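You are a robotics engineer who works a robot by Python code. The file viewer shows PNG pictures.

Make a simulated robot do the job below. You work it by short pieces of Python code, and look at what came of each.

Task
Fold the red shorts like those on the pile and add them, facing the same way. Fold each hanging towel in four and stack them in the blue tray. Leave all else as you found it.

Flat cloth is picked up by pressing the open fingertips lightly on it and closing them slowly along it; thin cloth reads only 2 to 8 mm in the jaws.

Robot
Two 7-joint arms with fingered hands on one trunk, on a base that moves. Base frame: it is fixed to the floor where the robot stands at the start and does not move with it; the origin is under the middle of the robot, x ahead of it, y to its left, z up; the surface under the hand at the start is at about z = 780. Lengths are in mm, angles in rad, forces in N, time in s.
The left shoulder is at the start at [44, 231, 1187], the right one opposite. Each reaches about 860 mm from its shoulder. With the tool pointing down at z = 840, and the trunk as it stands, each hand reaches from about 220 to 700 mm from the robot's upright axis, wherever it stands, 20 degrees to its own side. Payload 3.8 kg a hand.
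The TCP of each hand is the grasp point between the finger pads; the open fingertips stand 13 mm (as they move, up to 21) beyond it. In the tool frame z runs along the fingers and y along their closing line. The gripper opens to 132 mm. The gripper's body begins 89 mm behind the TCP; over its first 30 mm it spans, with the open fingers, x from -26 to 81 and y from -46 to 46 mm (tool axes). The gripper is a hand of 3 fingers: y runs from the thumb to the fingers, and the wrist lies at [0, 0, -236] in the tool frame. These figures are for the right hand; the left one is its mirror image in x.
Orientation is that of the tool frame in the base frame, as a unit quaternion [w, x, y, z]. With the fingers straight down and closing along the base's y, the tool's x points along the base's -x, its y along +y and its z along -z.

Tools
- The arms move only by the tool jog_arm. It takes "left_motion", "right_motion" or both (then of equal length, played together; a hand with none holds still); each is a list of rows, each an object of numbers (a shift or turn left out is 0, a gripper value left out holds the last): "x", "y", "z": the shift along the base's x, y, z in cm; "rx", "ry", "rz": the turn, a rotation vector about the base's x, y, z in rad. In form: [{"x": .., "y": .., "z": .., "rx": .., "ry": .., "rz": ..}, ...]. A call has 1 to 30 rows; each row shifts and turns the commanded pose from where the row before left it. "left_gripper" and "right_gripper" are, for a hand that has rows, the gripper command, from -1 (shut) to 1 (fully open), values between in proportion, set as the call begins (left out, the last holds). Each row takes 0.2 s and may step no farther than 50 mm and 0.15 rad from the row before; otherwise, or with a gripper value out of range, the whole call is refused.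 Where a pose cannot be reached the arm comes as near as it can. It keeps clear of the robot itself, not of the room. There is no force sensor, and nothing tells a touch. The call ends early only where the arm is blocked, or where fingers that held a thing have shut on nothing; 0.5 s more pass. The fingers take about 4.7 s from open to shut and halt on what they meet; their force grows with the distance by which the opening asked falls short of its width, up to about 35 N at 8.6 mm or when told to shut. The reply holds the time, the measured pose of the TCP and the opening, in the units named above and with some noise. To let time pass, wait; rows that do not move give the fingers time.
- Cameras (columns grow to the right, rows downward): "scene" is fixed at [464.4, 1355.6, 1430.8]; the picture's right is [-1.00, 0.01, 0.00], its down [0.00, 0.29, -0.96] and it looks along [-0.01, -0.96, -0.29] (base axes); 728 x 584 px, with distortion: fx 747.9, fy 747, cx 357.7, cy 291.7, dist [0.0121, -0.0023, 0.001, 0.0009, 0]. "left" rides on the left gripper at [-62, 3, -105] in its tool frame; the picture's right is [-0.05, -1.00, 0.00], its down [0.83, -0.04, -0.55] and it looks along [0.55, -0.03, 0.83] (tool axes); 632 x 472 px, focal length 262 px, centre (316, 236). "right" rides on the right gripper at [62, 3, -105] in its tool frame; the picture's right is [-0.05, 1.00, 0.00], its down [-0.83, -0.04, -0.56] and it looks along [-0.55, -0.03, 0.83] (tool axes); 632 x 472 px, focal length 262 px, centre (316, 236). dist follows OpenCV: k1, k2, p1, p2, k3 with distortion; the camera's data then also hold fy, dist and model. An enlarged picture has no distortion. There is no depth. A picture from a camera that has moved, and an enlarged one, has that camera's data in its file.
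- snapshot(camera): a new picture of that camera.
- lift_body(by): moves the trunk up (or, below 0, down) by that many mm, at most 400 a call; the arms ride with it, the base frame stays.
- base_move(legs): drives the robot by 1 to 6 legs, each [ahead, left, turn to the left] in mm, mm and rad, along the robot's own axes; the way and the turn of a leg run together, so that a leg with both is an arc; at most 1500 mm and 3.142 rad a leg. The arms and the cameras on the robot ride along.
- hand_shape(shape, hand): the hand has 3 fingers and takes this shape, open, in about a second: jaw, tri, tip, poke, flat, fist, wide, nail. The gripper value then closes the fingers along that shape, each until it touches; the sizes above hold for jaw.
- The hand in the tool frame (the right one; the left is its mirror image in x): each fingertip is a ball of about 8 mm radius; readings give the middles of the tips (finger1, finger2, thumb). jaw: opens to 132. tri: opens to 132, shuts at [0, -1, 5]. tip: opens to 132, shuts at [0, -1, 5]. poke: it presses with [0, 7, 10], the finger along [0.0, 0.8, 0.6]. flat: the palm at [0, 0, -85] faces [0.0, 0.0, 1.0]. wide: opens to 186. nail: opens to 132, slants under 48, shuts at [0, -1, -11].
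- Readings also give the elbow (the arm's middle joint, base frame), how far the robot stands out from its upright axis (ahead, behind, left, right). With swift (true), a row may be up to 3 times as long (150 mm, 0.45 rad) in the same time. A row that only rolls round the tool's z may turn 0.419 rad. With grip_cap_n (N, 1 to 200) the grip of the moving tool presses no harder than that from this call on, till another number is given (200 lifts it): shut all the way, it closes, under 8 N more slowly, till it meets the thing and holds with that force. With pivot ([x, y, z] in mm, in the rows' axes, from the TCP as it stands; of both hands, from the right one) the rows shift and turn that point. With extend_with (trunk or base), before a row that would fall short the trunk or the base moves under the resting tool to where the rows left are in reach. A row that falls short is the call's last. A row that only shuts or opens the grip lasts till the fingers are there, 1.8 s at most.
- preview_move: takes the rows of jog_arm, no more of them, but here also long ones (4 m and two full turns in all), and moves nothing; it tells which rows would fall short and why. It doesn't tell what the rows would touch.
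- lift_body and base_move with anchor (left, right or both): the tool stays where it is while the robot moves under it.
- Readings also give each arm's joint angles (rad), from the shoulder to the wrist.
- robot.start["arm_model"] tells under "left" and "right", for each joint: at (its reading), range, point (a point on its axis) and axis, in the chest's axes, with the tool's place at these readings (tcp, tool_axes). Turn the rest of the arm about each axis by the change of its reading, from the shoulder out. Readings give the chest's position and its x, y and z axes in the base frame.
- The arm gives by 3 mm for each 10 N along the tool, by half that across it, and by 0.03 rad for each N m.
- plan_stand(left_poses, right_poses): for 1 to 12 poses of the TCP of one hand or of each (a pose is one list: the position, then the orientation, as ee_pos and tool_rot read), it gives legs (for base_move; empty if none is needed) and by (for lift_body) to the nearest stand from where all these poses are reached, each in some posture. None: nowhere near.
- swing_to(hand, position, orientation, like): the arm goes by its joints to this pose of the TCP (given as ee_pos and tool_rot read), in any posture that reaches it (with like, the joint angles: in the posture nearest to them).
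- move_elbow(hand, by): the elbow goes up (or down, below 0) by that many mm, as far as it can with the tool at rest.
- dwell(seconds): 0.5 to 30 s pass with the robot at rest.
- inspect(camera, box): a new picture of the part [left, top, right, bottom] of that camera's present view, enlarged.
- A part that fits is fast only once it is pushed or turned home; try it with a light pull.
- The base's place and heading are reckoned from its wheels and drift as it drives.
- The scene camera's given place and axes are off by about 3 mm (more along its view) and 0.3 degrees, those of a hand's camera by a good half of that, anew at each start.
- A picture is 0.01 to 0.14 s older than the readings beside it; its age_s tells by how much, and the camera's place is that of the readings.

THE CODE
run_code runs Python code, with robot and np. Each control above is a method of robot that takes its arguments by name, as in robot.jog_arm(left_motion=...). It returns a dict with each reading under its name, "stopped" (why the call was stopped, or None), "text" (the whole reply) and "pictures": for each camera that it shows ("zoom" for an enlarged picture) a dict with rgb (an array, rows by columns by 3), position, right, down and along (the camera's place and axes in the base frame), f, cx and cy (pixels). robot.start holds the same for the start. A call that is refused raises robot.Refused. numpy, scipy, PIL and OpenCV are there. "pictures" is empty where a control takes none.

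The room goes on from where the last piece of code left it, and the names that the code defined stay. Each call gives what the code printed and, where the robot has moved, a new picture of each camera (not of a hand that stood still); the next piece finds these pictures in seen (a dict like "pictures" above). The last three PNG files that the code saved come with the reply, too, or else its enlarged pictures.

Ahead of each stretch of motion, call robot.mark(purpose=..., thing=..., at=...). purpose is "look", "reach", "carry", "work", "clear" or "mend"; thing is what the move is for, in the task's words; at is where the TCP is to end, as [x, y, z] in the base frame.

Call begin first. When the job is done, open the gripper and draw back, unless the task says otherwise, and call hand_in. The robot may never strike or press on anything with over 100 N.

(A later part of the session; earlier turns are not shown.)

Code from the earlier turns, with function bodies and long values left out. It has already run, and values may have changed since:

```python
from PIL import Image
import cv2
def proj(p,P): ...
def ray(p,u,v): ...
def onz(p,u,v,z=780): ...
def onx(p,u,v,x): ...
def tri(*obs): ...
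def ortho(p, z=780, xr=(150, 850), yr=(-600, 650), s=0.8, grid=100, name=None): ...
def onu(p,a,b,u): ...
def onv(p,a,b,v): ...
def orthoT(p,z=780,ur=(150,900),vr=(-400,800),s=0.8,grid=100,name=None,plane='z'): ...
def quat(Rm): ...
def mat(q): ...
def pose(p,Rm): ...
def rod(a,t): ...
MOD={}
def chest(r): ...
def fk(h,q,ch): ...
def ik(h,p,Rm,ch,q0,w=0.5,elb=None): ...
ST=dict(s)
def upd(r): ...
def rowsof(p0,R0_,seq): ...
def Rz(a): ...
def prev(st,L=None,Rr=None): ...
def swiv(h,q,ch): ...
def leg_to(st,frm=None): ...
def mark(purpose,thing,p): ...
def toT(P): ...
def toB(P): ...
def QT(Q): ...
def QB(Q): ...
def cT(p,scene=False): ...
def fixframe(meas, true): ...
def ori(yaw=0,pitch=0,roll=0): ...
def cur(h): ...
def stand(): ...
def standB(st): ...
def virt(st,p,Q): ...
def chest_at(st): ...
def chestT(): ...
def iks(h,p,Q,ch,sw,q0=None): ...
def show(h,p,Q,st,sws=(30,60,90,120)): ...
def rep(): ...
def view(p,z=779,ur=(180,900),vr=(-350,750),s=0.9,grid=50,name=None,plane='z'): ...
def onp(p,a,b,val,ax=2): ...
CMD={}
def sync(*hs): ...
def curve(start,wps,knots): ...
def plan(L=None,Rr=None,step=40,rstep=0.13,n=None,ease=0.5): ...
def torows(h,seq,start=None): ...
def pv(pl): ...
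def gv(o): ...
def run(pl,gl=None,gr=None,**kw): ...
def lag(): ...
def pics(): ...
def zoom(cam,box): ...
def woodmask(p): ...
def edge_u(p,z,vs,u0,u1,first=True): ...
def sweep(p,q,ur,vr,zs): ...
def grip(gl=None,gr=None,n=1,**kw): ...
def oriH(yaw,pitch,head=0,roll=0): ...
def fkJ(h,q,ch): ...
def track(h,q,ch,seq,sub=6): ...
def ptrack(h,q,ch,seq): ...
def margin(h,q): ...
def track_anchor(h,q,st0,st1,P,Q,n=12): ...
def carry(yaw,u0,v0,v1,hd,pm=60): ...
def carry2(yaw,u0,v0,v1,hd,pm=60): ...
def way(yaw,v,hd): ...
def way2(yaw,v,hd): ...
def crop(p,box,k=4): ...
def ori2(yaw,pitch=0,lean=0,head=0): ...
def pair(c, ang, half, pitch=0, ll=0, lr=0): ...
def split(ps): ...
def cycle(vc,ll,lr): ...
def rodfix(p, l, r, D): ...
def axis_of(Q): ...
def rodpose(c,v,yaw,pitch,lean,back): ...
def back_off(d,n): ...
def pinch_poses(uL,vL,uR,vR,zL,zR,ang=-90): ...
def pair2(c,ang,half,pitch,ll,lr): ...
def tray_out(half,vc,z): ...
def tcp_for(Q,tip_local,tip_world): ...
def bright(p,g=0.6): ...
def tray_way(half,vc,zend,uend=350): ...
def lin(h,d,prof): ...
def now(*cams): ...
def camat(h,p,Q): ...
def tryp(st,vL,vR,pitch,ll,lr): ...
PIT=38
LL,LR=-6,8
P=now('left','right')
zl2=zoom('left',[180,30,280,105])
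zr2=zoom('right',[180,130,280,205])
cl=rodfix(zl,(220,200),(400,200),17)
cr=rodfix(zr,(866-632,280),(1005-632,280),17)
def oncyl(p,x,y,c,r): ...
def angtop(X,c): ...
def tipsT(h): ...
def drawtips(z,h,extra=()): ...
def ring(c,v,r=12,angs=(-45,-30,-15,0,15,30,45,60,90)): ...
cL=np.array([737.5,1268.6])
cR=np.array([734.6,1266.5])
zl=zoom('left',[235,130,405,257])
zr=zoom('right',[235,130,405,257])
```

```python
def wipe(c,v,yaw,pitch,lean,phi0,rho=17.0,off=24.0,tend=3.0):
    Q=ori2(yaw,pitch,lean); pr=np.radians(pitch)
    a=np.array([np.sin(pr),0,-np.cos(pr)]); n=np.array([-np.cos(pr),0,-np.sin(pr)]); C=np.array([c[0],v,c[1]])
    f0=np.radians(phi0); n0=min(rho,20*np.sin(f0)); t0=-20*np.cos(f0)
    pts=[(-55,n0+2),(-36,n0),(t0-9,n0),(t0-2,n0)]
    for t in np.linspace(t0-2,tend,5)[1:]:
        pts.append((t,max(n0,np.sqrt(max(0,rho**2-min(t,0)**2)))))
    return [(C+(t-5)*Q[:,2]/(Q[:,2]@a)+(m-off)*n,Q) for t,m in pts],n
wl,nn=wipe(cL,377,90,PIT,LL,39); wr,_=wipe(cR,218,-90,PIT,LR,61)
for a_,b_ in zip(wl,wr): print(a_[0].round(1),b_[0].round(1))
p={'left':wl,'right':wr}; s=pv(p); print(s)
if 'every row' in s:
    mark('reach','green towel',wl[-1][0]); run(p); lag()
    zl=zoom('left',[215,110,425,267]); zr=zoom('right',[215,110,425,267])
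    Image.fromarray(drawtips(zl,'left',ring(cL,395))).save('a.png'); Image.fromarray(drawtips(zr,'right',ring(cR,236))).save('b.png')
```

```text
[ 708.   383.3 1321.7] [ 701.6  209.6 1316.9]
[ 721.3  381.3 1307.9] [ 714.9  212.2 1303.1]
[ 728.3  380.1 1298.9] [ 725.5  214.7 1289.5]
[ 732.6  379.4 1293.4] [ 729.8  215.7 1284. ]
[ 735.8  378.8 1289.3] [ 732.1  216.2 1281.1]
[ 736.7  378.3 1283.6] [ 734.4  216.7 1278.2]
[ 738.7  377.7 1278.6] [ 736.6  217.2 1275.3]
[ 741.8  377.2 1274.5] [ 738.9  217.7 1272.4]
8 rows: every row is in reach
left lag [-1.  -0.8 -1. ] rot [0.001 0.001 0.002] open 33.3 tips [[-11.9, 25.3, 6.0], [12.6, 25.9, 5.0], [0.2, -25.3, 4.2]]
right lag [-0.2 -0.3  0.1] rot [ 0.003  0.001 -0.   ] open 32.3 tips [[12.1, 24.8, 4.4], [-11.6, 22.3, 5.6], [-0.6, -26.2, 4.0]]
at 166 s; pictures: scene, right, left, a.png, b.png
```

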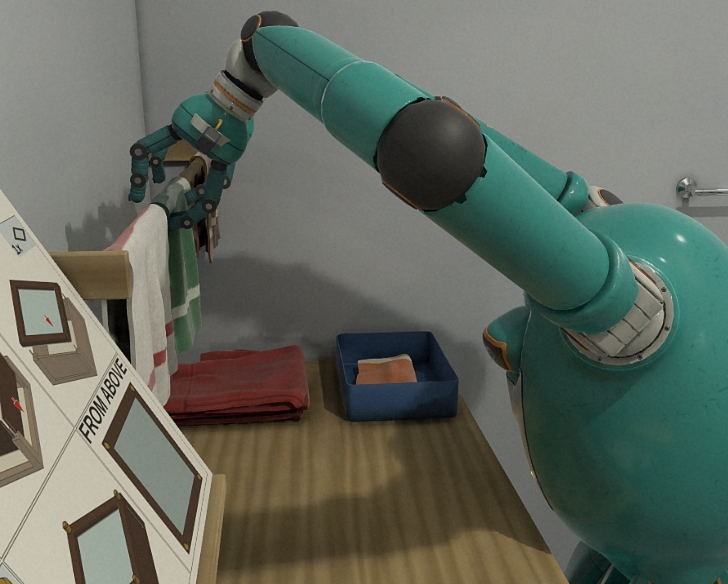

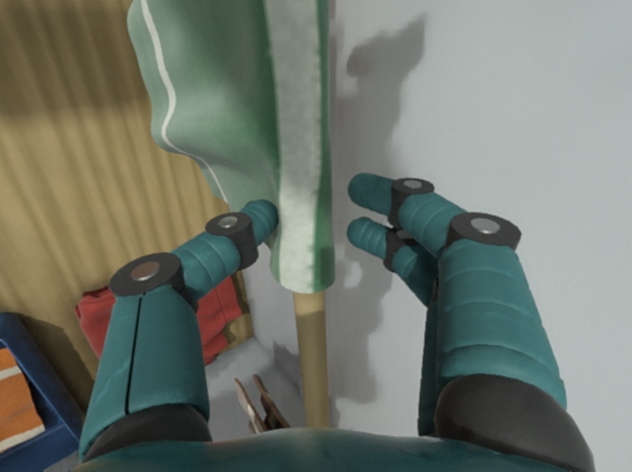

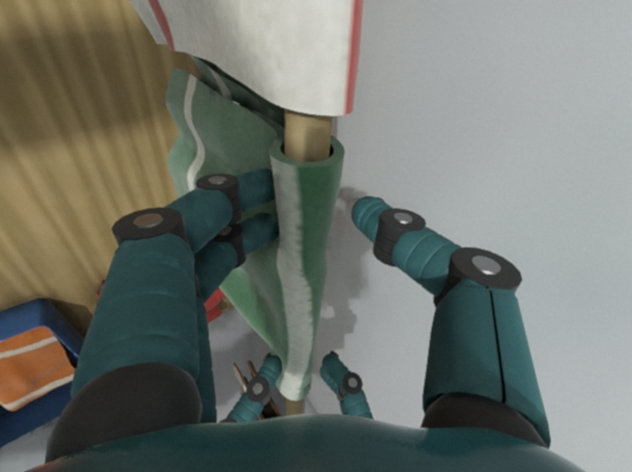

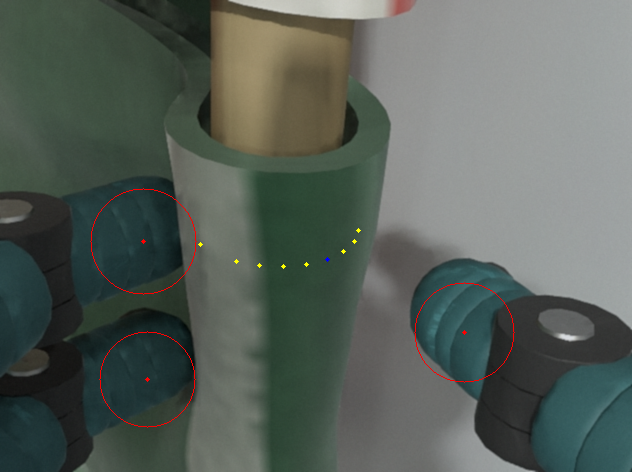

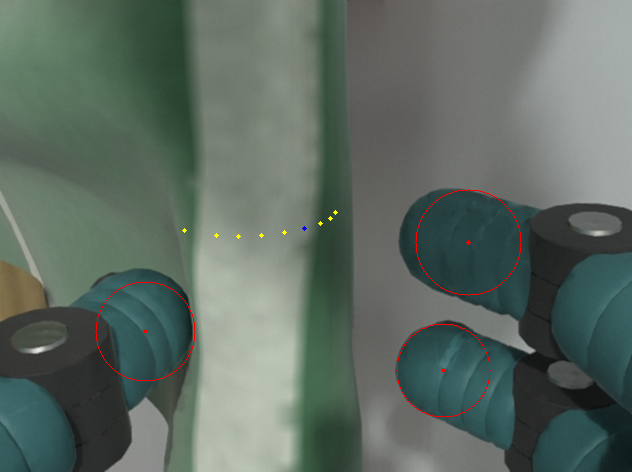

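```python
def closing(h,d,sh=5.5):
    p0,Q=CMD[h]; return [(p0+Q[:,2]*d*a+nn*sh*b,Q) for a,b in((0.7,0),(1,0),(1,0.25),(1,0.5),(1,0.75),(1,1),(1,1))]
p={'left':closing('left',-5),'right':closing('right',2)}
mark('reach','green towel',p['left'][-1][0])
run(p,gl=0,gr=0,grip_cap_n=12); lag()
zl=zoom('left',[215,110,425,267]); zr=zoom('right',[215,110,425,267])
Image.fromarray(drawtips(zl,'left',ring(cL,395))).save('a.png'); Image.fromarray(drawtips(zr,'right',ring(cR,236))).save('b.png')
```

```text
left lag [ 2.2 -0.7  1.3] rot [-0.001 -0.006  0.003] open 19.1 tips [[-12.2, 23.2, 4.5], [11.8, 22.6, 5.0], [0.6, -14.0, 4.8]]
right lag [ 2.7 -0.6  2.1] rot [ 0.005 -0.007 -0.   ] open 20.1 tips [[11.7, 15.2, 5.1], [-12.2, 13.4, 5.5], [0.1, -22.2, 3.0]]
at 169 s; pictures: scene, right, left, a.png, b.png
```

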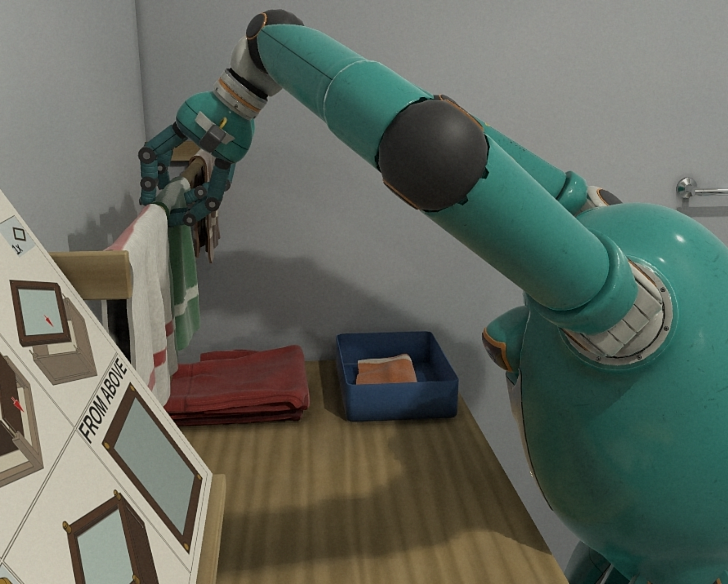

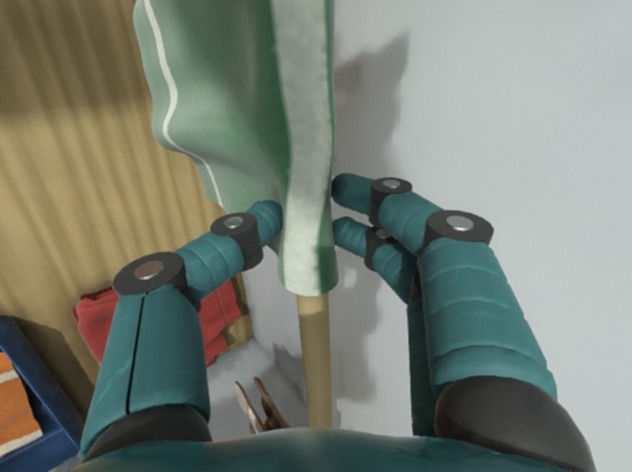

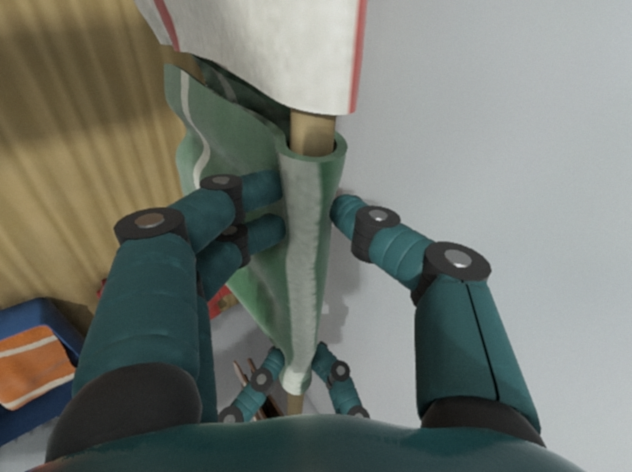

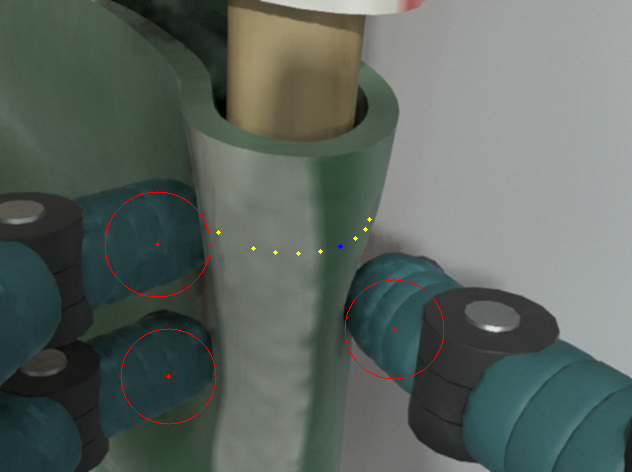

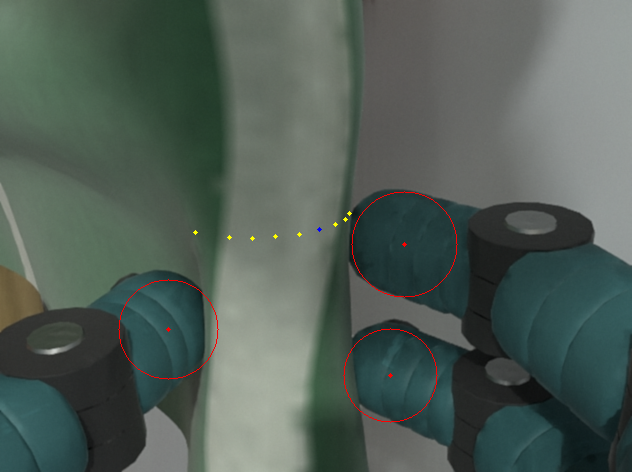

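```python
p={h:[(q-nn*2*min(1,(i+1)/3),Q) for i,(q,Q) in enumerate(s_)] for h,s_ in back_off(28,11).items()}
mark('work','green towel',p['left'][-1][0])
run(p); lag()
zl=zoom('left',[215,110,425,267]); zr=zoom('right',[215,110,425,267])
Image.fromarray(np.hstack([zl['rgb'],zr['rgb']])).save('a.png')
```

```text
left lag [ 0.2 -1.2 -0.9] rot [ 0.002 -0.001  0.005] open 7.9 tips [[-11.9, 15.8, 4.6], [12.0, 15.0, 4.1], [-0.5, -1.8, 2.1]]
right lag [ 0.3 -0.6  0.2] rot [ 0.003  0.001 -0.   ] open 8.9 tips [[11.5, 4.1, 3.7], [-11.8, 3.7, 4.0], [-0.1, -16.5, 2.3]]
at 172 s; pictures: scene, right, left, a.png
```

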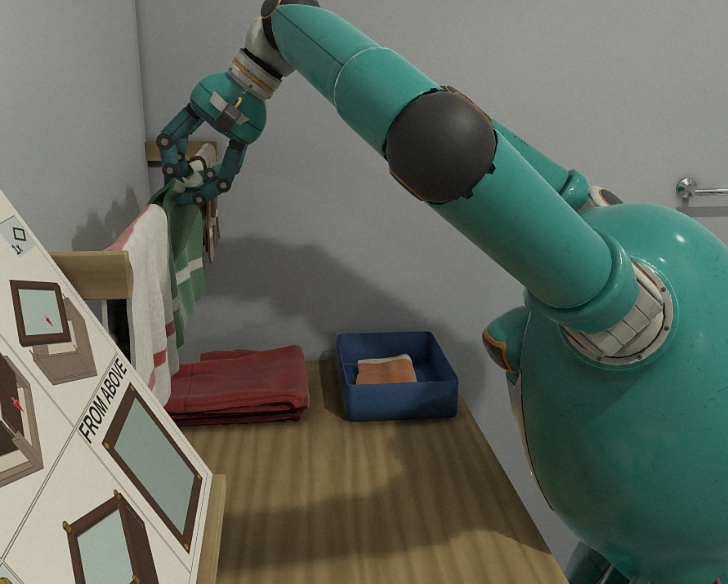

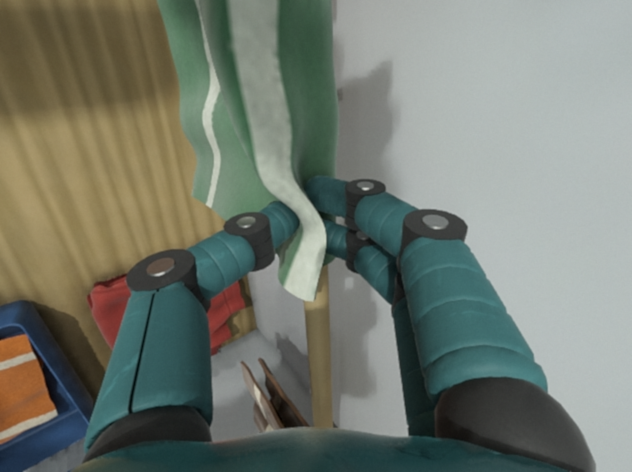

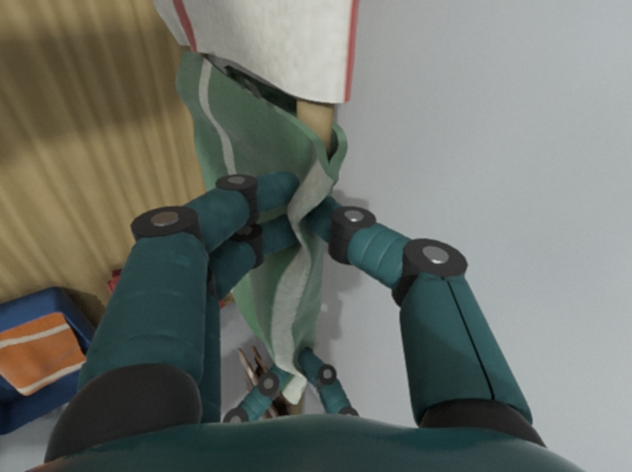

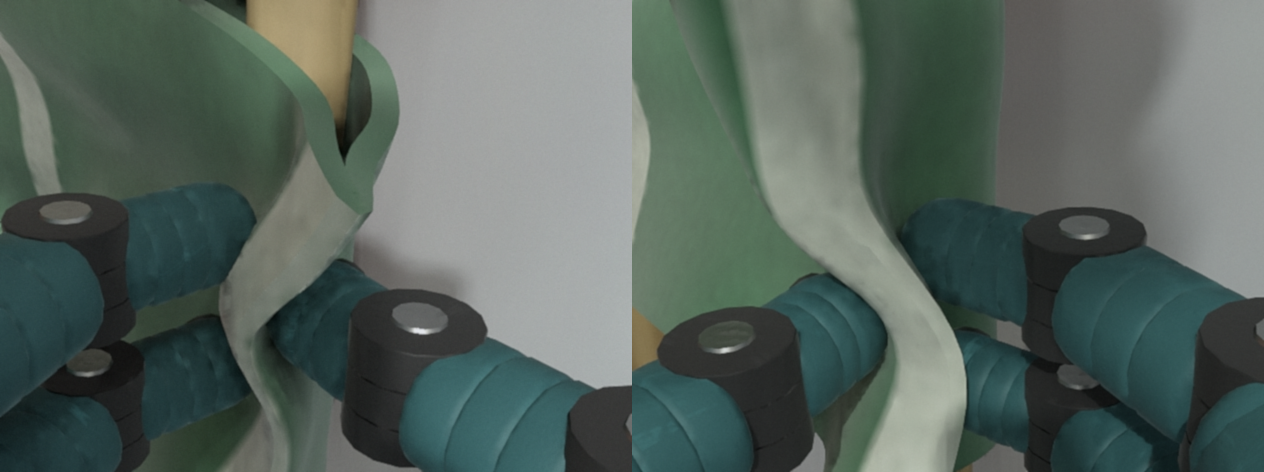

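```python
print(CMD['left'][0],CMD['right'][0])
hf=81; VT=185
W=[pair([655,297,1345],0,hf,39,-5,7),pair([565,285,1330],0,hf,40,-4,4),pair([538,255,1265],0,hf,40,-4,2),pair([590,205,1120],0,hf,40,-3,1),pair([660,VT,1010],0,hf,40,-2,0),
   pair([645,VT,975],0,hf,37,-2,0),pair([552,VT,878],0,hf,32,-2,0),pair([464,VT,801],0,hf,22,-2,0)]
L,Rr=split(W); p=plan(L,Rr,step=34); print(pv(p))
for h in('left','right'):
    o=track(h,ST[h+'_joint angles'],chestT(),p[h])
    for (P_,Q),a in list(zip(p[h],o))[::2]: print(h[0],np.round(P_),'err %.0f'%a['err'],a['q'].round(2),'E',a['E'].round())
print(MOD['left']['rg'])
```

```text
[ 718.821  380.66  1298.193] [ 720.275  214.1   1290.52 ]
25 rows: every row is in reach
l [ 707.  381. 1313.] err 0 [ 2.57  1.37 -1.62  1.63 -1.49  1.58  1.1 ] E [ 453.  654. 1375.]
l [ 659.  378. 1345.] err 0 [ 2.66  1.36 -1.59  1.68 -1.44  1.69  1.17] E [ 439.  655. 1390.]
l [ 585.  371. 1337.] err 0 [ 2.75  1.38 -1.55  1.9  -1.36  1.77  1.38] E [ 424.  663. 1400.]
l [ 544.  349. 1296.] err 0 [ 2.76  1.35 -1.54  2.08 -1.32  1.73  1.59] E [ 424.  654. 1405.]
l [ 543.  322. 1229.] err 0 [ 2.67  1.28 -1.59  2.22 -1.4   1.62  1.78] E [ 441.  632. 1402.]
l [ 568.  299. 1165.] err 0 [ 2.55  1.2  -1.67  2.26 -1.57  1.52  1.89] E [ 467.  604. 1388.]
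l [ 601.  282. 1102.] err 0 [ 2.41  1.13 -1.75  2.23 -1.75  1.43  1.97] E [ 494.  578. 1364.]
l [ 648.  269. 1044.] err 0 [ 2.27  1.06 -1.83  2.12 -1.92  1.34  1.97] E [ 518.  557. 1332.]
l [648. 266. 981.] err 0 [ 2.16  0.99 -1.88  2.1  -2.01  1.28  2.04] E [ 534.  540. 1301.]
l [605. 266. 926.] err 0 [ 2.07  0.92 -1.9   2.18 -2.09  1.3   2.21] E [ 545.  519. 1275.]
l [551. 266. 877.] err 0 [ 1.98  0.81 -1.91  2.25 -2.17  1.35  2.4 ] E [ 553.  489. 1243.]
l [498. 266. 829.] err 0 [ 1.88  0.71 -1.92  2.27 -2.19  1.35  2.5 ] E [ 556.  467. 1205.]
l [464. 266. 801.] err 0 [ 1.82  0.65 -1.92  2.27 -2.22  1.34  2.56] E [ 555.  453. 1178.]
r [ 708.  215. 1308.] err 0 [ 2.48  0.4  -1.47  0.72 -1.21  1.29 -2.64] E [ 318.   60. 1373.]
r [ 659.  216. 1345.] err 0 [ 2.57  0.53 -1.46  0.95 -1.21  1.32 -2.51] E [ 288.   32. 1404.]
r [ 585.  209. 1337.] err 0 [ 2.63  0.75 -1.48  1.39 -1.23  1.3  -2.26] E [ 242.  -21. 1427.]
r [ 544.  187. 1296.] err 0 [ 2.64  0.9  -1.51  1.7  -1.29  1.25 -2.1 ] E [ 215.  -60. 1426.]
r [ 543.  160. 1229.] err 0 [ 2.56  0.97 -1.57  1.9  -1.42  1.14 -1.99] E [ 214.  -88. 1407.]
r [ 568.  137. 1165.] err 0 [ 2.46  0.97 -1.66  1.95 -1.58  1.04 -1.93] E [ 232. -101. 1381.]
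r [ 601.  120. 1102.] err 0 [ 2.34  0.92 -1.73  1.92 -1.74  0.95 -1.89] E [ 258. -104. 1352.]
r [ 648.  107. 1044.] err 0 [ 2.22  0.81 -1.78  1.77 -1.84  0.86 -1.9 ] E [ 293.  -94. 1316.]
r [648. 104. 981.] err 0 [ 2.13  0.76 -1.83  1.74 -1.93  0.82 -1.84] E [ 310.  -91. 1285.]
r [605. 104. 926.] err 0 [ 2.06  0.77 -1.87  1.88 -2.08  0.84 -1.69] E [ 310. -103. 1264.]
r [551. 104. 877.] err 0 [ 1.98  0.8  -1.9   2.03 -2.24  0.89 -1.54] E [ 307. -117. 1240.]
r [498. 104. 829.] err 0 [ 1.9   0.79 -1.94  2.1  -2.27  0.92 -1.48] E [ 308. -123. 1217.]
r [464. 104. 801.] err 0 [ 1.85  0.78 -1.97  2.14 -2.3   0.94 -1.45] E [ 308. -125. 1200.]
[[-1.152  2.967]
 [-0.401  2.566]
 [-2.566  2.566]
 [ 0.035  2.513]
 [-2.862  2.862]
 [-2.007  2.007]
 [-3.002  3.002]]
at 172 s; pictures: scene
```

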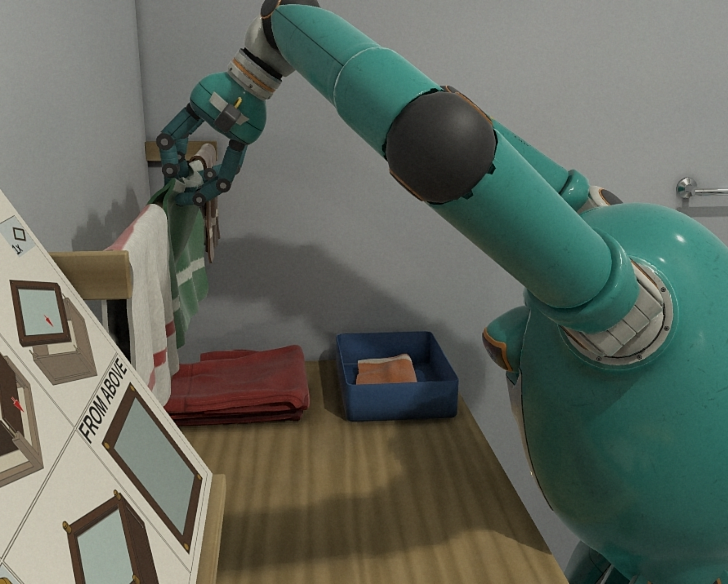

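```python
L,Rr=split(W[:5]); p=plan(L,Rr,step=34); s=pv(p); print(s)
mark('carry','green towel',W[4][0][0])
if 'every row' in s: run(p)
lag(); rep()
z6=zoom('scene',[130,300,330,490]); Image.fromarray(z6['rgb']).save('a.png')
```

```text
17 rows: every row is in reach
left lag [-0.2 -1.5 -0.4] rot [0.003 0.002 0.002] open 5.0 tips [[-11.8, 15.6, 5.1], [12.7, 15.1, 5.6], [-0.5, -1.8, 2.1]]
right lag [ 0.5 -0.6 -0.1] rot [ 0.002 -0.    -0.   ] open 8.9 tips [[11.5, 4.1, 3.7], [-11.8, 3.7, 4.0], [-0.1, -16.5, 2.3]]
t 176.9 stand [103.8 321.6 -22.1] stopped None chest z 1158.6
left [ 659.8  264.5 1009.6] z [ 0.64 -0.03 -0.77] y [-0.77  0.   -0.64] open 5.0 q [ 2.16  1.02 -1.83  2.08 -2.    1.33  1.99] E [ 530.  547. 1307.] sw 61
right [ 660.5  103.4 1009.9] z [ 0.64  0.   -0.77] y [ 0.77 -0.    0.64] open 8.9 q [ 2.18  0.76 -1.85  1.72 -1.91  0.79 -1.85] E [ 306.  -86. 1303.] sw 57
at 177 s; pictures: scene, right, left, a.png
```

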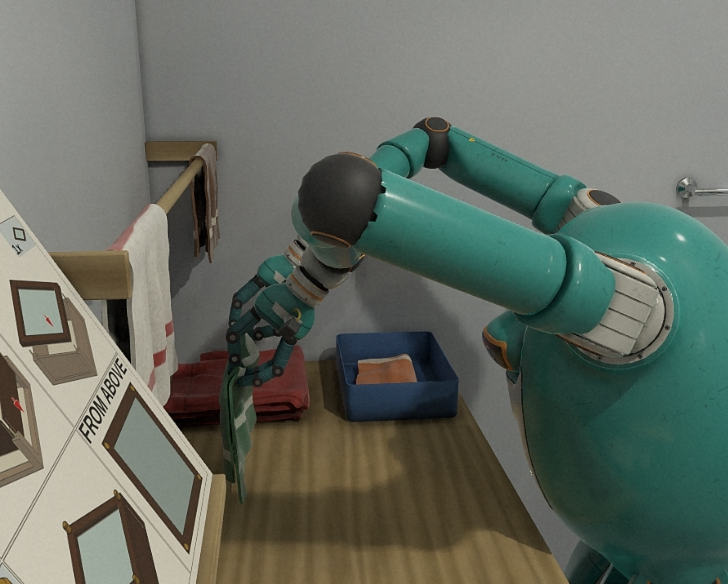

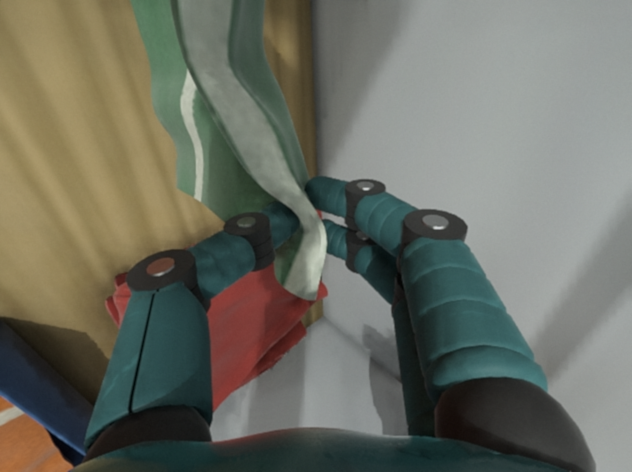

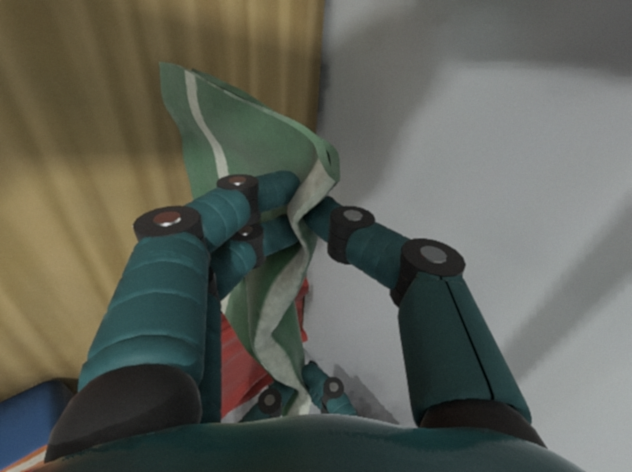

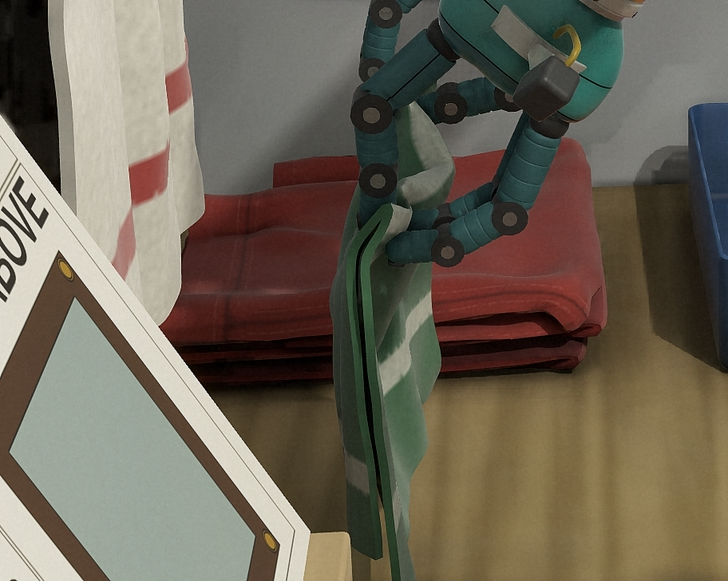

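```python
hf=85.5
W2=[pair([645,VT,975],0,hf-1,37,-2,0),pair([552,VT,878],0,hf,32,-2,0),pair([464,VT,801],0,hf,22,-2,0)]
L,Rr=split(W2); p=plan(L,Rr,step=26); s=pv(p); print(s)
mark('work','green towel',W2[-1][0][0])
if 'every row' in s: run(p)
lag()
z6=zoom('scene',[190,400,400,570]); Image.fromarray(z6['rgb']).save('a.png')
```

```text
12 rows: every row is in reach
left lag [ 0.2 -1.3 -0.2] rot [ 0.    -0.003  0.005] open 4.6 tips [[-11.8, 15.6, 5.1], [13.1, 16.3, 5.1], [-0.5, -0.7, 1.5]]
right lag [ 0.5 -0.3  0. ] rot [ 0.    -0.003 -0.002] open 7.6 tips [[12.3, 2.4, 4.5], [-11.9, 2.5, 3.3], [0.1, -16.0, 3.4]]
at 181 s; pictures: scene, right, left, a.png
```

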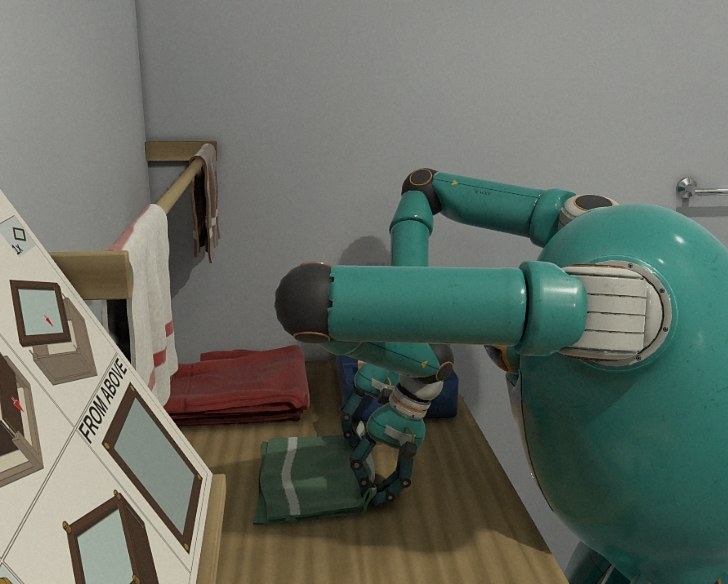

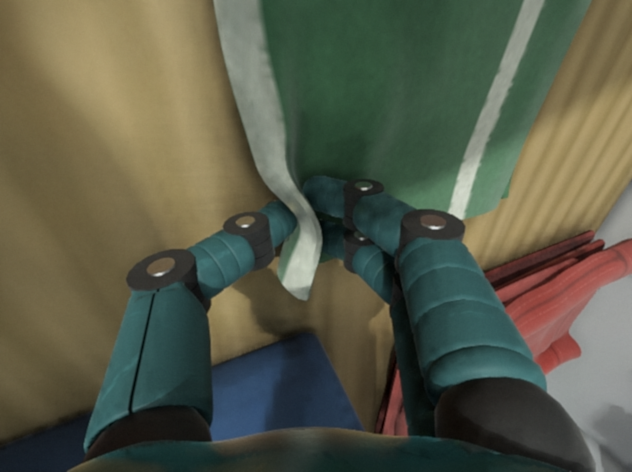

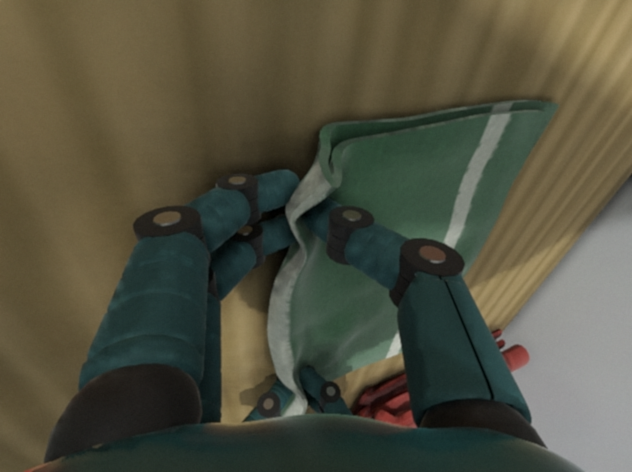

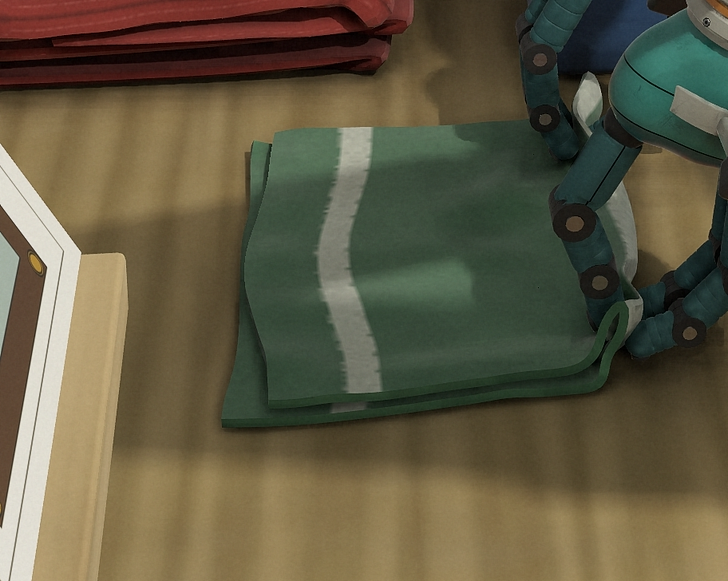

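```python
Wa=[pair([462,VT,801.5],0,hf,22,-2,0),pair([458,VT,802],0,hf,21,-2,0),pair([440,VT,806],0,hf,18,-2,0),pair([445,VT,845],0,hf-2,14,-2,0)]
L,Rr=split(Wa); pa=plan(L[:2],Rr[:2],n=4)
mark('clear','green towel',Wa[-1][0][0])
print(pv(pa))
CM0=dict(CMD); 
for h in CMD: CMD[h]=pa[h][-1]
Wb=Wa[2:]+[pair([490,VT,868],-35,78,8,-2,0),pair([530,VT,872],-68,73,2,-2,1),pair([552,VT,868],-90,70,0,-2,2)]
L,Rr=split(Wb); pb=plan(L,Rr,step=22)
CMD.update(CM0)
p={h:pa[h]+pb[h] for h in pa}; s=pv(p); print(s)
for h in('left','right'):
    o=track(h,ST[h+'_joint angles'],chestT(),p[h])
    for (P_,Q),a in list(zip(p[h],o))[::3]+[(p[h][-1],o[-1])]: print(h[0],np.round(P_),'err %.0f'%a['err'],a['q'].round(2),'E',a['E'].round())
```

```text
4 rows: every row is in reach
21 rows: every row is in reach
l [463. 270. 801.] err 0 [ 1.8   0.67 -1.9   2.29 -2.23  1.37  2.56] E [ 558.  460. 1172.]
l [458. 270. 802.] err 0 [ 1.8   0.67 -1.89  2.29 -2.21  1.36  2.55] E [ 558.  460. 1172.]
l [443. 269. 837.] err 0 [ 1.86  0.74 -1.81  2.34 -2.03  1.3   2.47] E [ 559.  476. 1201.]
l [483. 261. 861.] err 0 [ 1.93  0.9  -1.81  2.25 -1.87  1.12  1.91] E [ 556.  519. 1233.]
l [543. 246. 869.] err 0 [ 1.94  0.95 -1.81  2.01 -1.63  1.01  1.18] E [ 555.  535. 1238.]
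l [585. 222. 872.] err 0 [ 1.91  0.87 -1.76  1.73 -1.42  1.08  0.54] E [ 558.  512. 1225.]
l [614. 196. 870.] err 0 [ 1.88  0.75 -1.71  1.47 -1.33  1.19  0.02] E [ 558.  475. 1207.]
l [622. 185. 868.] err 0 [ 1.86  0.69 -1.69  1.37 -1.32  1.23 -0.18] E [ 556.  458. 1200.]
r [463. 100. 801.] err 0 [ 1.88  0.79 -1.99  2.15 -2.3   0.92 -1.44] E [ 307. -127. 1204.]
r [458. 100. 802.] err 0 [ 1.88  0.79 -2.    2.16 -2.28  0.92 -1.45] E [ 307. -127. 1207.]
r [444. 101. 837.] err 0 [ 2.01  0.82 -1.99  2.18 -2.    0.89 -1.59] E [ 301. -122. 1247.]
r [445. 109. 861.] err 0 [ 2.06  0.79 -1.92  2.13 -1.78  0.98 -1.4 ] E [ 308. -108. 1261.]
r [446. 124. 869.] err 0 [ 2.06  0.73 -1.87  2.05 -1.63  1.05 -1.11] E [ 320.  -91. 1260.]
r [457. 148. 872.] err 0 [ 2.05  0.67 -1.83  1.95 -1.51  1.07 -0.83] E [ 332.  -77. 1253.]
r [473. 174. 870.] err 0 [ 2.05  0.6  -1.8   1.85 -1.45  1.06 -0.51] E [ 343.  -58. 1247.]
r [482. 185. 868.] err 0 [ 2.04  0.56 -1.8   1.81 -1.44  1.05 -0.36] E [ 349.  -48. 1243.]
at 181 s; pictures: scene
```

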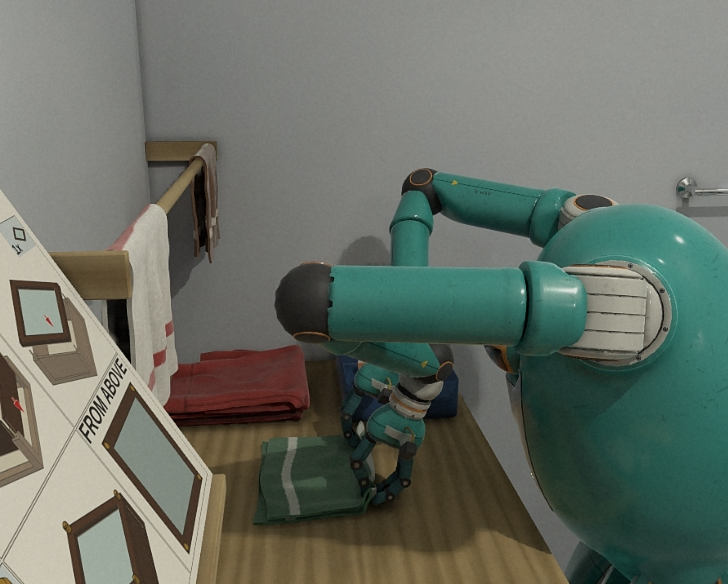

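```python
def release_path(VT,hf,uc=552):
    Wa=[pair([463,VT,801.5],0,hf,20,-2,0),pair([462,VT,803],0,hf,17,-2,0)]
    L,Rr=split(Wa); pa=plan(L,Rr,n=5)
    CM0=dict(CMD)
    for h in CMD: CMD[h]=pa[h][-1]
    Wb=[pair([454,VT,818],0,hf,14,-2,0),pair([456,VT,848],-3,hf-2,11,-2,0),pair([492,VT,868],-35,78,7,-2,0),pair([530,VT,872],-68,73,2,-2,1),pair([uc,VT,868],-90,70,0,-2,2)]
    L,Rr=split(Wb); pb=plan(L,Rr,step=24)
    CMD.update(CM0)
    return {h:pa[h]+pb[h] for h in pa}
p=release_path(VT,hf); s=pv(p); print(s)
mark('clear','green towel',p['left'][-1][0])
if 'every row' in s: run(p,gl=56,gr=56,grip_cap_n=30)
rep(); P=now('left','right','scene')
ims=[view(P[c],z=786,ur=(400,720),vr=(20,350),s=1.3) for c in('left','right','scene')]
Image.fromarray(np.hstack(ims)).save('b.png')
z6=zoom('scene',[220,410,420,570]); Image.fromarray(z6['rgb']).save('a.png')
```

```text
19 rows: every row is in reach
t 185.2 stand [103.8 321.6 -22.1] stopped None chest z 1156.6
left [621.7 183.4 867.7] z [-0.03 -0.   -1.  ] y [ 0.  1. -0.] open 55.8 q [ 1.85  0.69 -1.67  1.37 -1.34  1.24 -0.18] E [ 556.  458. 1196.] sw 69
right [482.8 185.  867.4] z [ 0.04 -0.   -1.  ] y [-0. -1.  0.] open 56.1 q [ 2.07  0.55 -1.84  1.8  -1.41  1.02 -0.37] E [ 349.  -43. 1251.] sw 59
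at 185 s; pictures: scene, right, left, b.png, a.png
```

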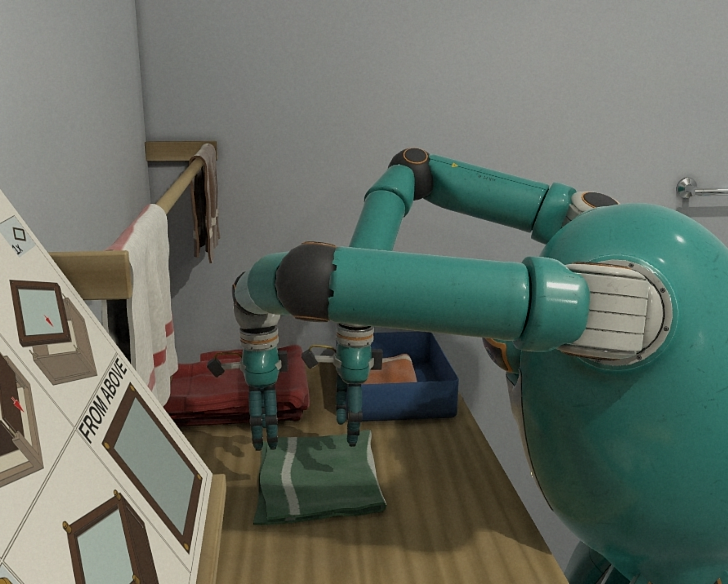

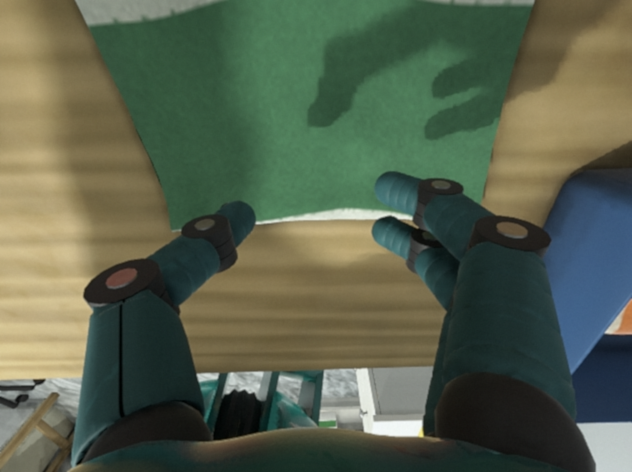

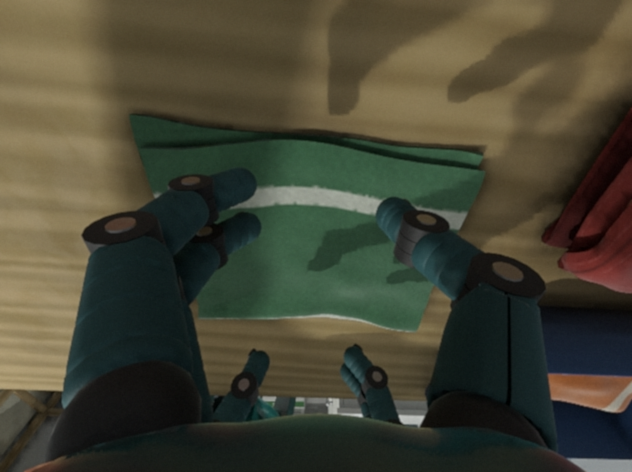

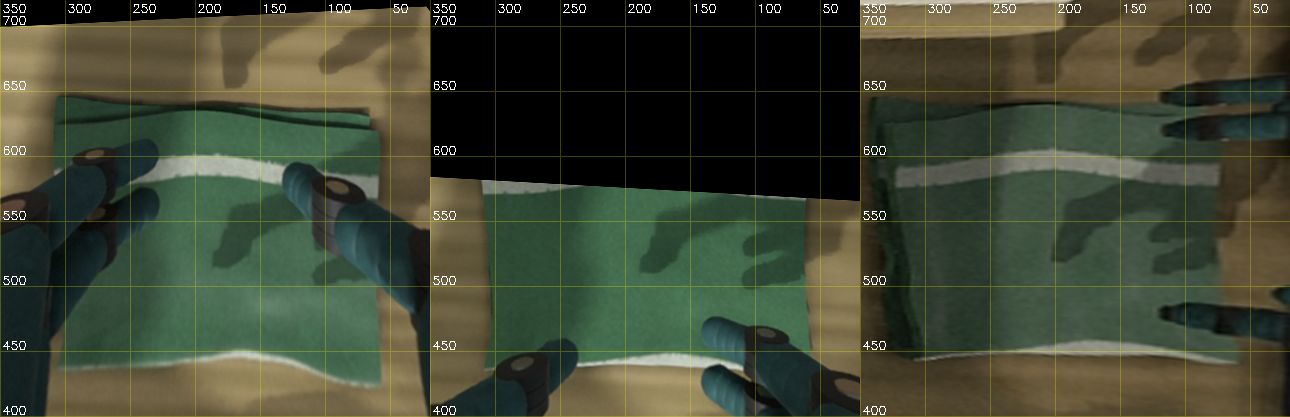

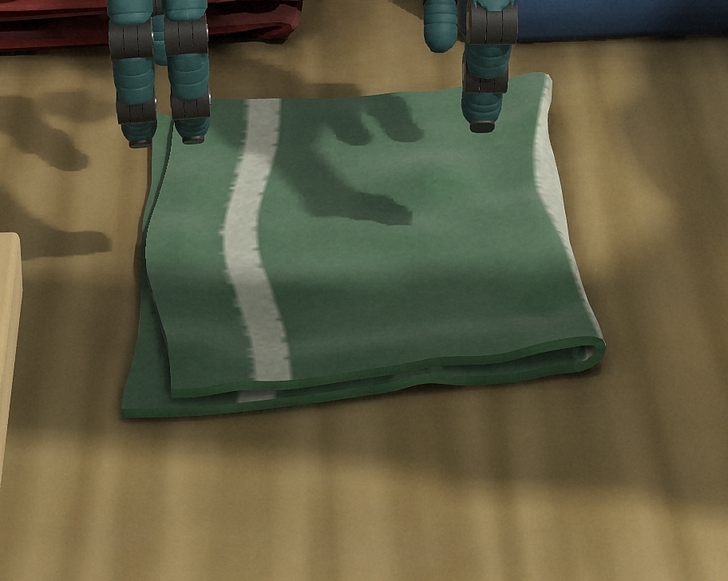

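```python
a,b=pinch_poses(610,180,470,178,793.5,792)
up=lambda w,d:(w[0]+[0,0,d],w[1])
p=plan([up(a,22),a],[up(b,22),b],step=16); s=pv(p); print(s)
mark('reach','green towel',a[0])
if 'every row' in s: run(p)
lag()
```

```text
6 rows: every row is in reach
left lag [ 0.1 -1.4  3.1] rot [-0.005 -0.005 -0.   ] open 56.1 tips [[-12.4, 36.3, 5.3], [12.5, 36.0, 5.7], [-0.3, -36.7, 4.3]]
right lag [0.5 0.1 3.4] rot [ 0.003 -0.003 -0.002] open 56.4 tips [[12.2, 35.9, 5.6], [-12.6, 36.4, 5.3], [0.4, -36.9, 4.5]]
at 187 s; pictures: scene, right, left
```

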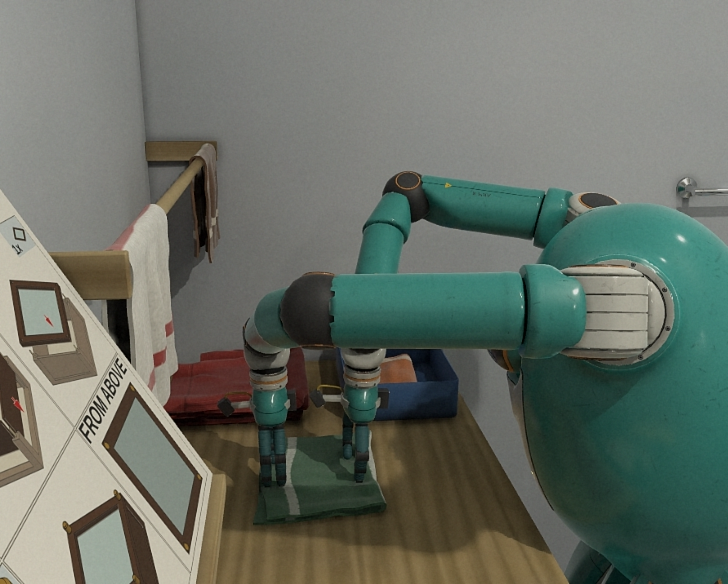

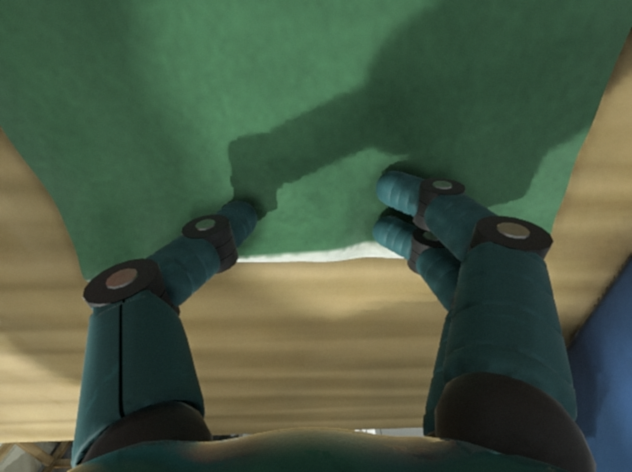

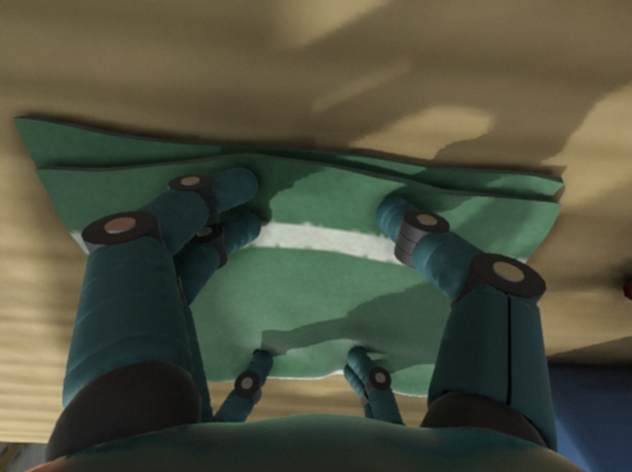

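```python
mark('work','green towel',CMD['left'][0])
grip(0,0,n=2); lag()
z6=zoom('scene',[220,410,420,570]); Image.fromarray(z6['rgb']).save('a.png')
```

```text
[] None
left lag [-0.1 -1.4  3.1] rot [-0.005 -0.005 -0.002] open 13.2 tips [[-12.0, 11.0, 4.2], [12.2, 9.2, 3.6], [0.0, -13.3, 1.8]]
right lag [ 1.2 -0.3  2.6] rot [ 0.002 -0.005 -0.002] open 18.2 tips [[12.6, 11.2, 2.8], [-12.4, 11.1, 3.0], [-0.1, -13.2, 0.7]]
at 190 s; pictures: scene, right, left, a.png
```

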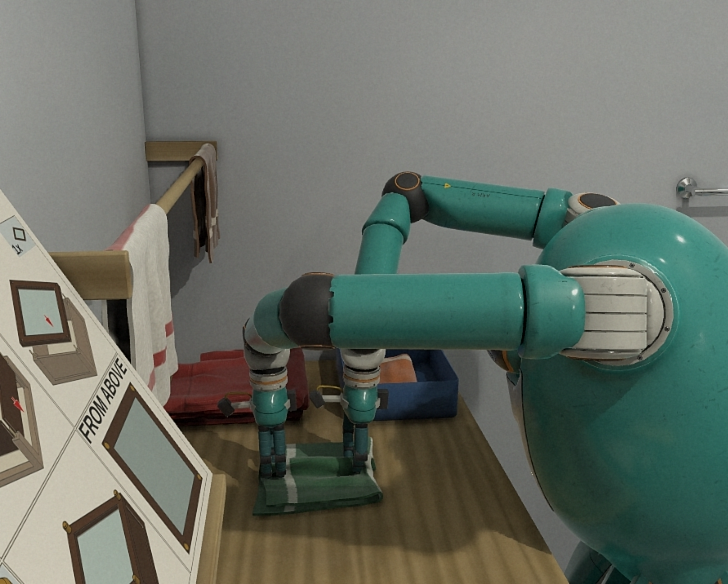

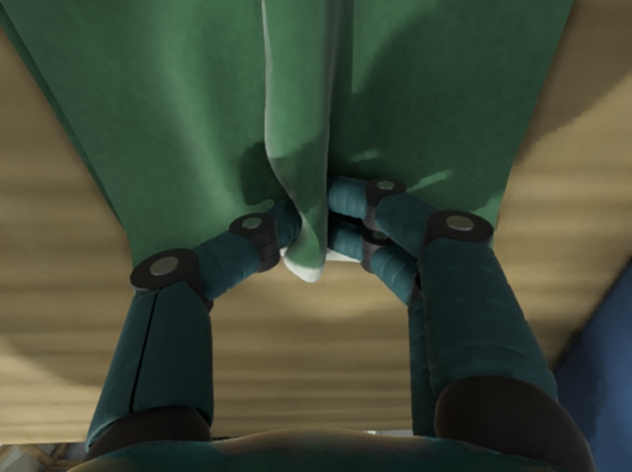

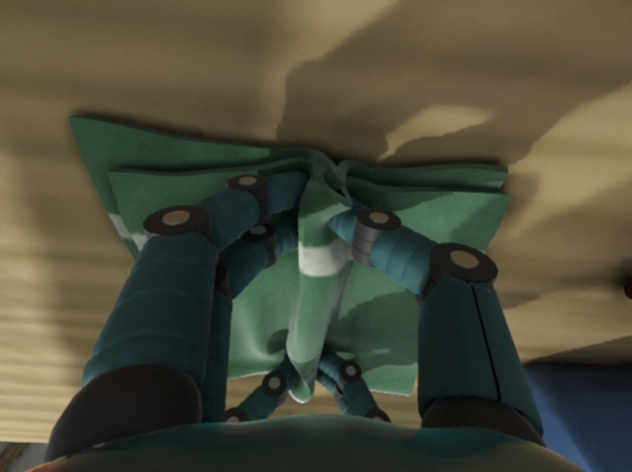

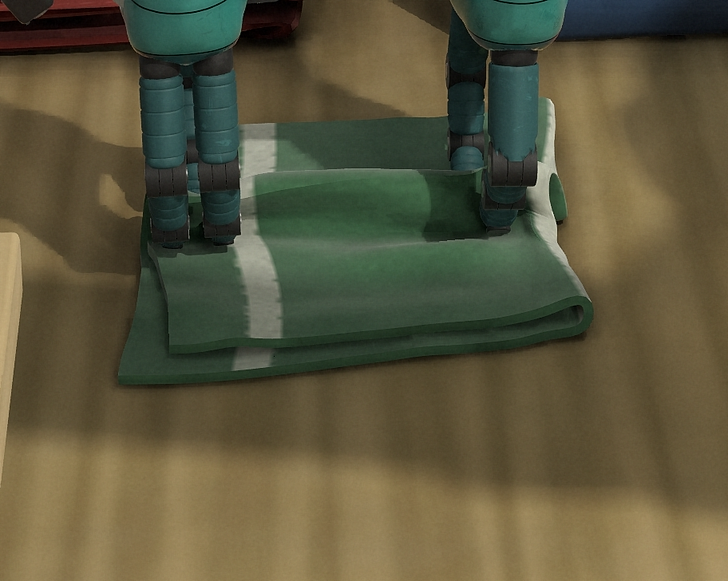

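```python
def lift_way(v0,vc=-149,uend=450):
    return [pair([538,v0,830],-90,70,0,-2,2),pair([533,v0-4,895],-87,70,1,-3,1),pair([510,v0-50,965],-66,70,4,-7,-3),pair([470,0,992],-30,70,8,-14,-9),pair([452,vc+35,992],-6,70,12,-19,-14),pair([uend,vc,985],0,70,14,-20,-15)]
W=lift_way(179,uend=465); L,Rr=split(W); p=plan(L,Rr,step=30); s=pv(p); print(s)
o=track('right',ST['right_joint angles'],chestT(),p['right']); print('min elbow v',min(a['vmin'] for a in o))
mark('carry','green towel',W[-1][0][0])
if 'every row' in s: run(p)
lag(); rep()
z3=zoom('scene',[280,255,400,385]); Image.fromarray(z3['rgb']).save('c.png')
```

```text
18 rows: every row is in reach
min elbow v -215.5502589264495
left lag [-1.5 -3.  -0.2] rot [-0.001  0.002 -0.004] open 11.9 tips [[-11.8, 7.8, 3.0], [11.9, 8.2, 4.0], [0.2, -11.9, 1.6]]
right lag [-0.1 -0.8  0. ] rot [ 0.001  0.002 -0.002] open 15.5 tips [[12.6, 11.2, 2.8], [-11.6, 10.8, 4.1], [0.0, -11.6, 1.5]]
t 194.3 stand [103.8 321.6 -22.1] stopped None chest z 1156.8
left [463.5 -82.  984.8] z [ 0.22 -0.34 -0.91] y [-0.97  0.   -0.24] open 11.9 q [ 2.28  0.14 -1.74  1.2  -1.36  0.96  1.88] E [ 440.  287. 1281.] sw 53
right [ 464.9 -219.8  985. ] z [ 0.23 -0.26 -0.94] y [ 0.97 -0.    0.24] open 15.5 q [ 2.05  1.46 -1.84  1.83 -1.62  1.17 -2.69] E [ 126. -216. 1279.] sw 67
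at 194 s; pictures: scene, right, left, c.png
```

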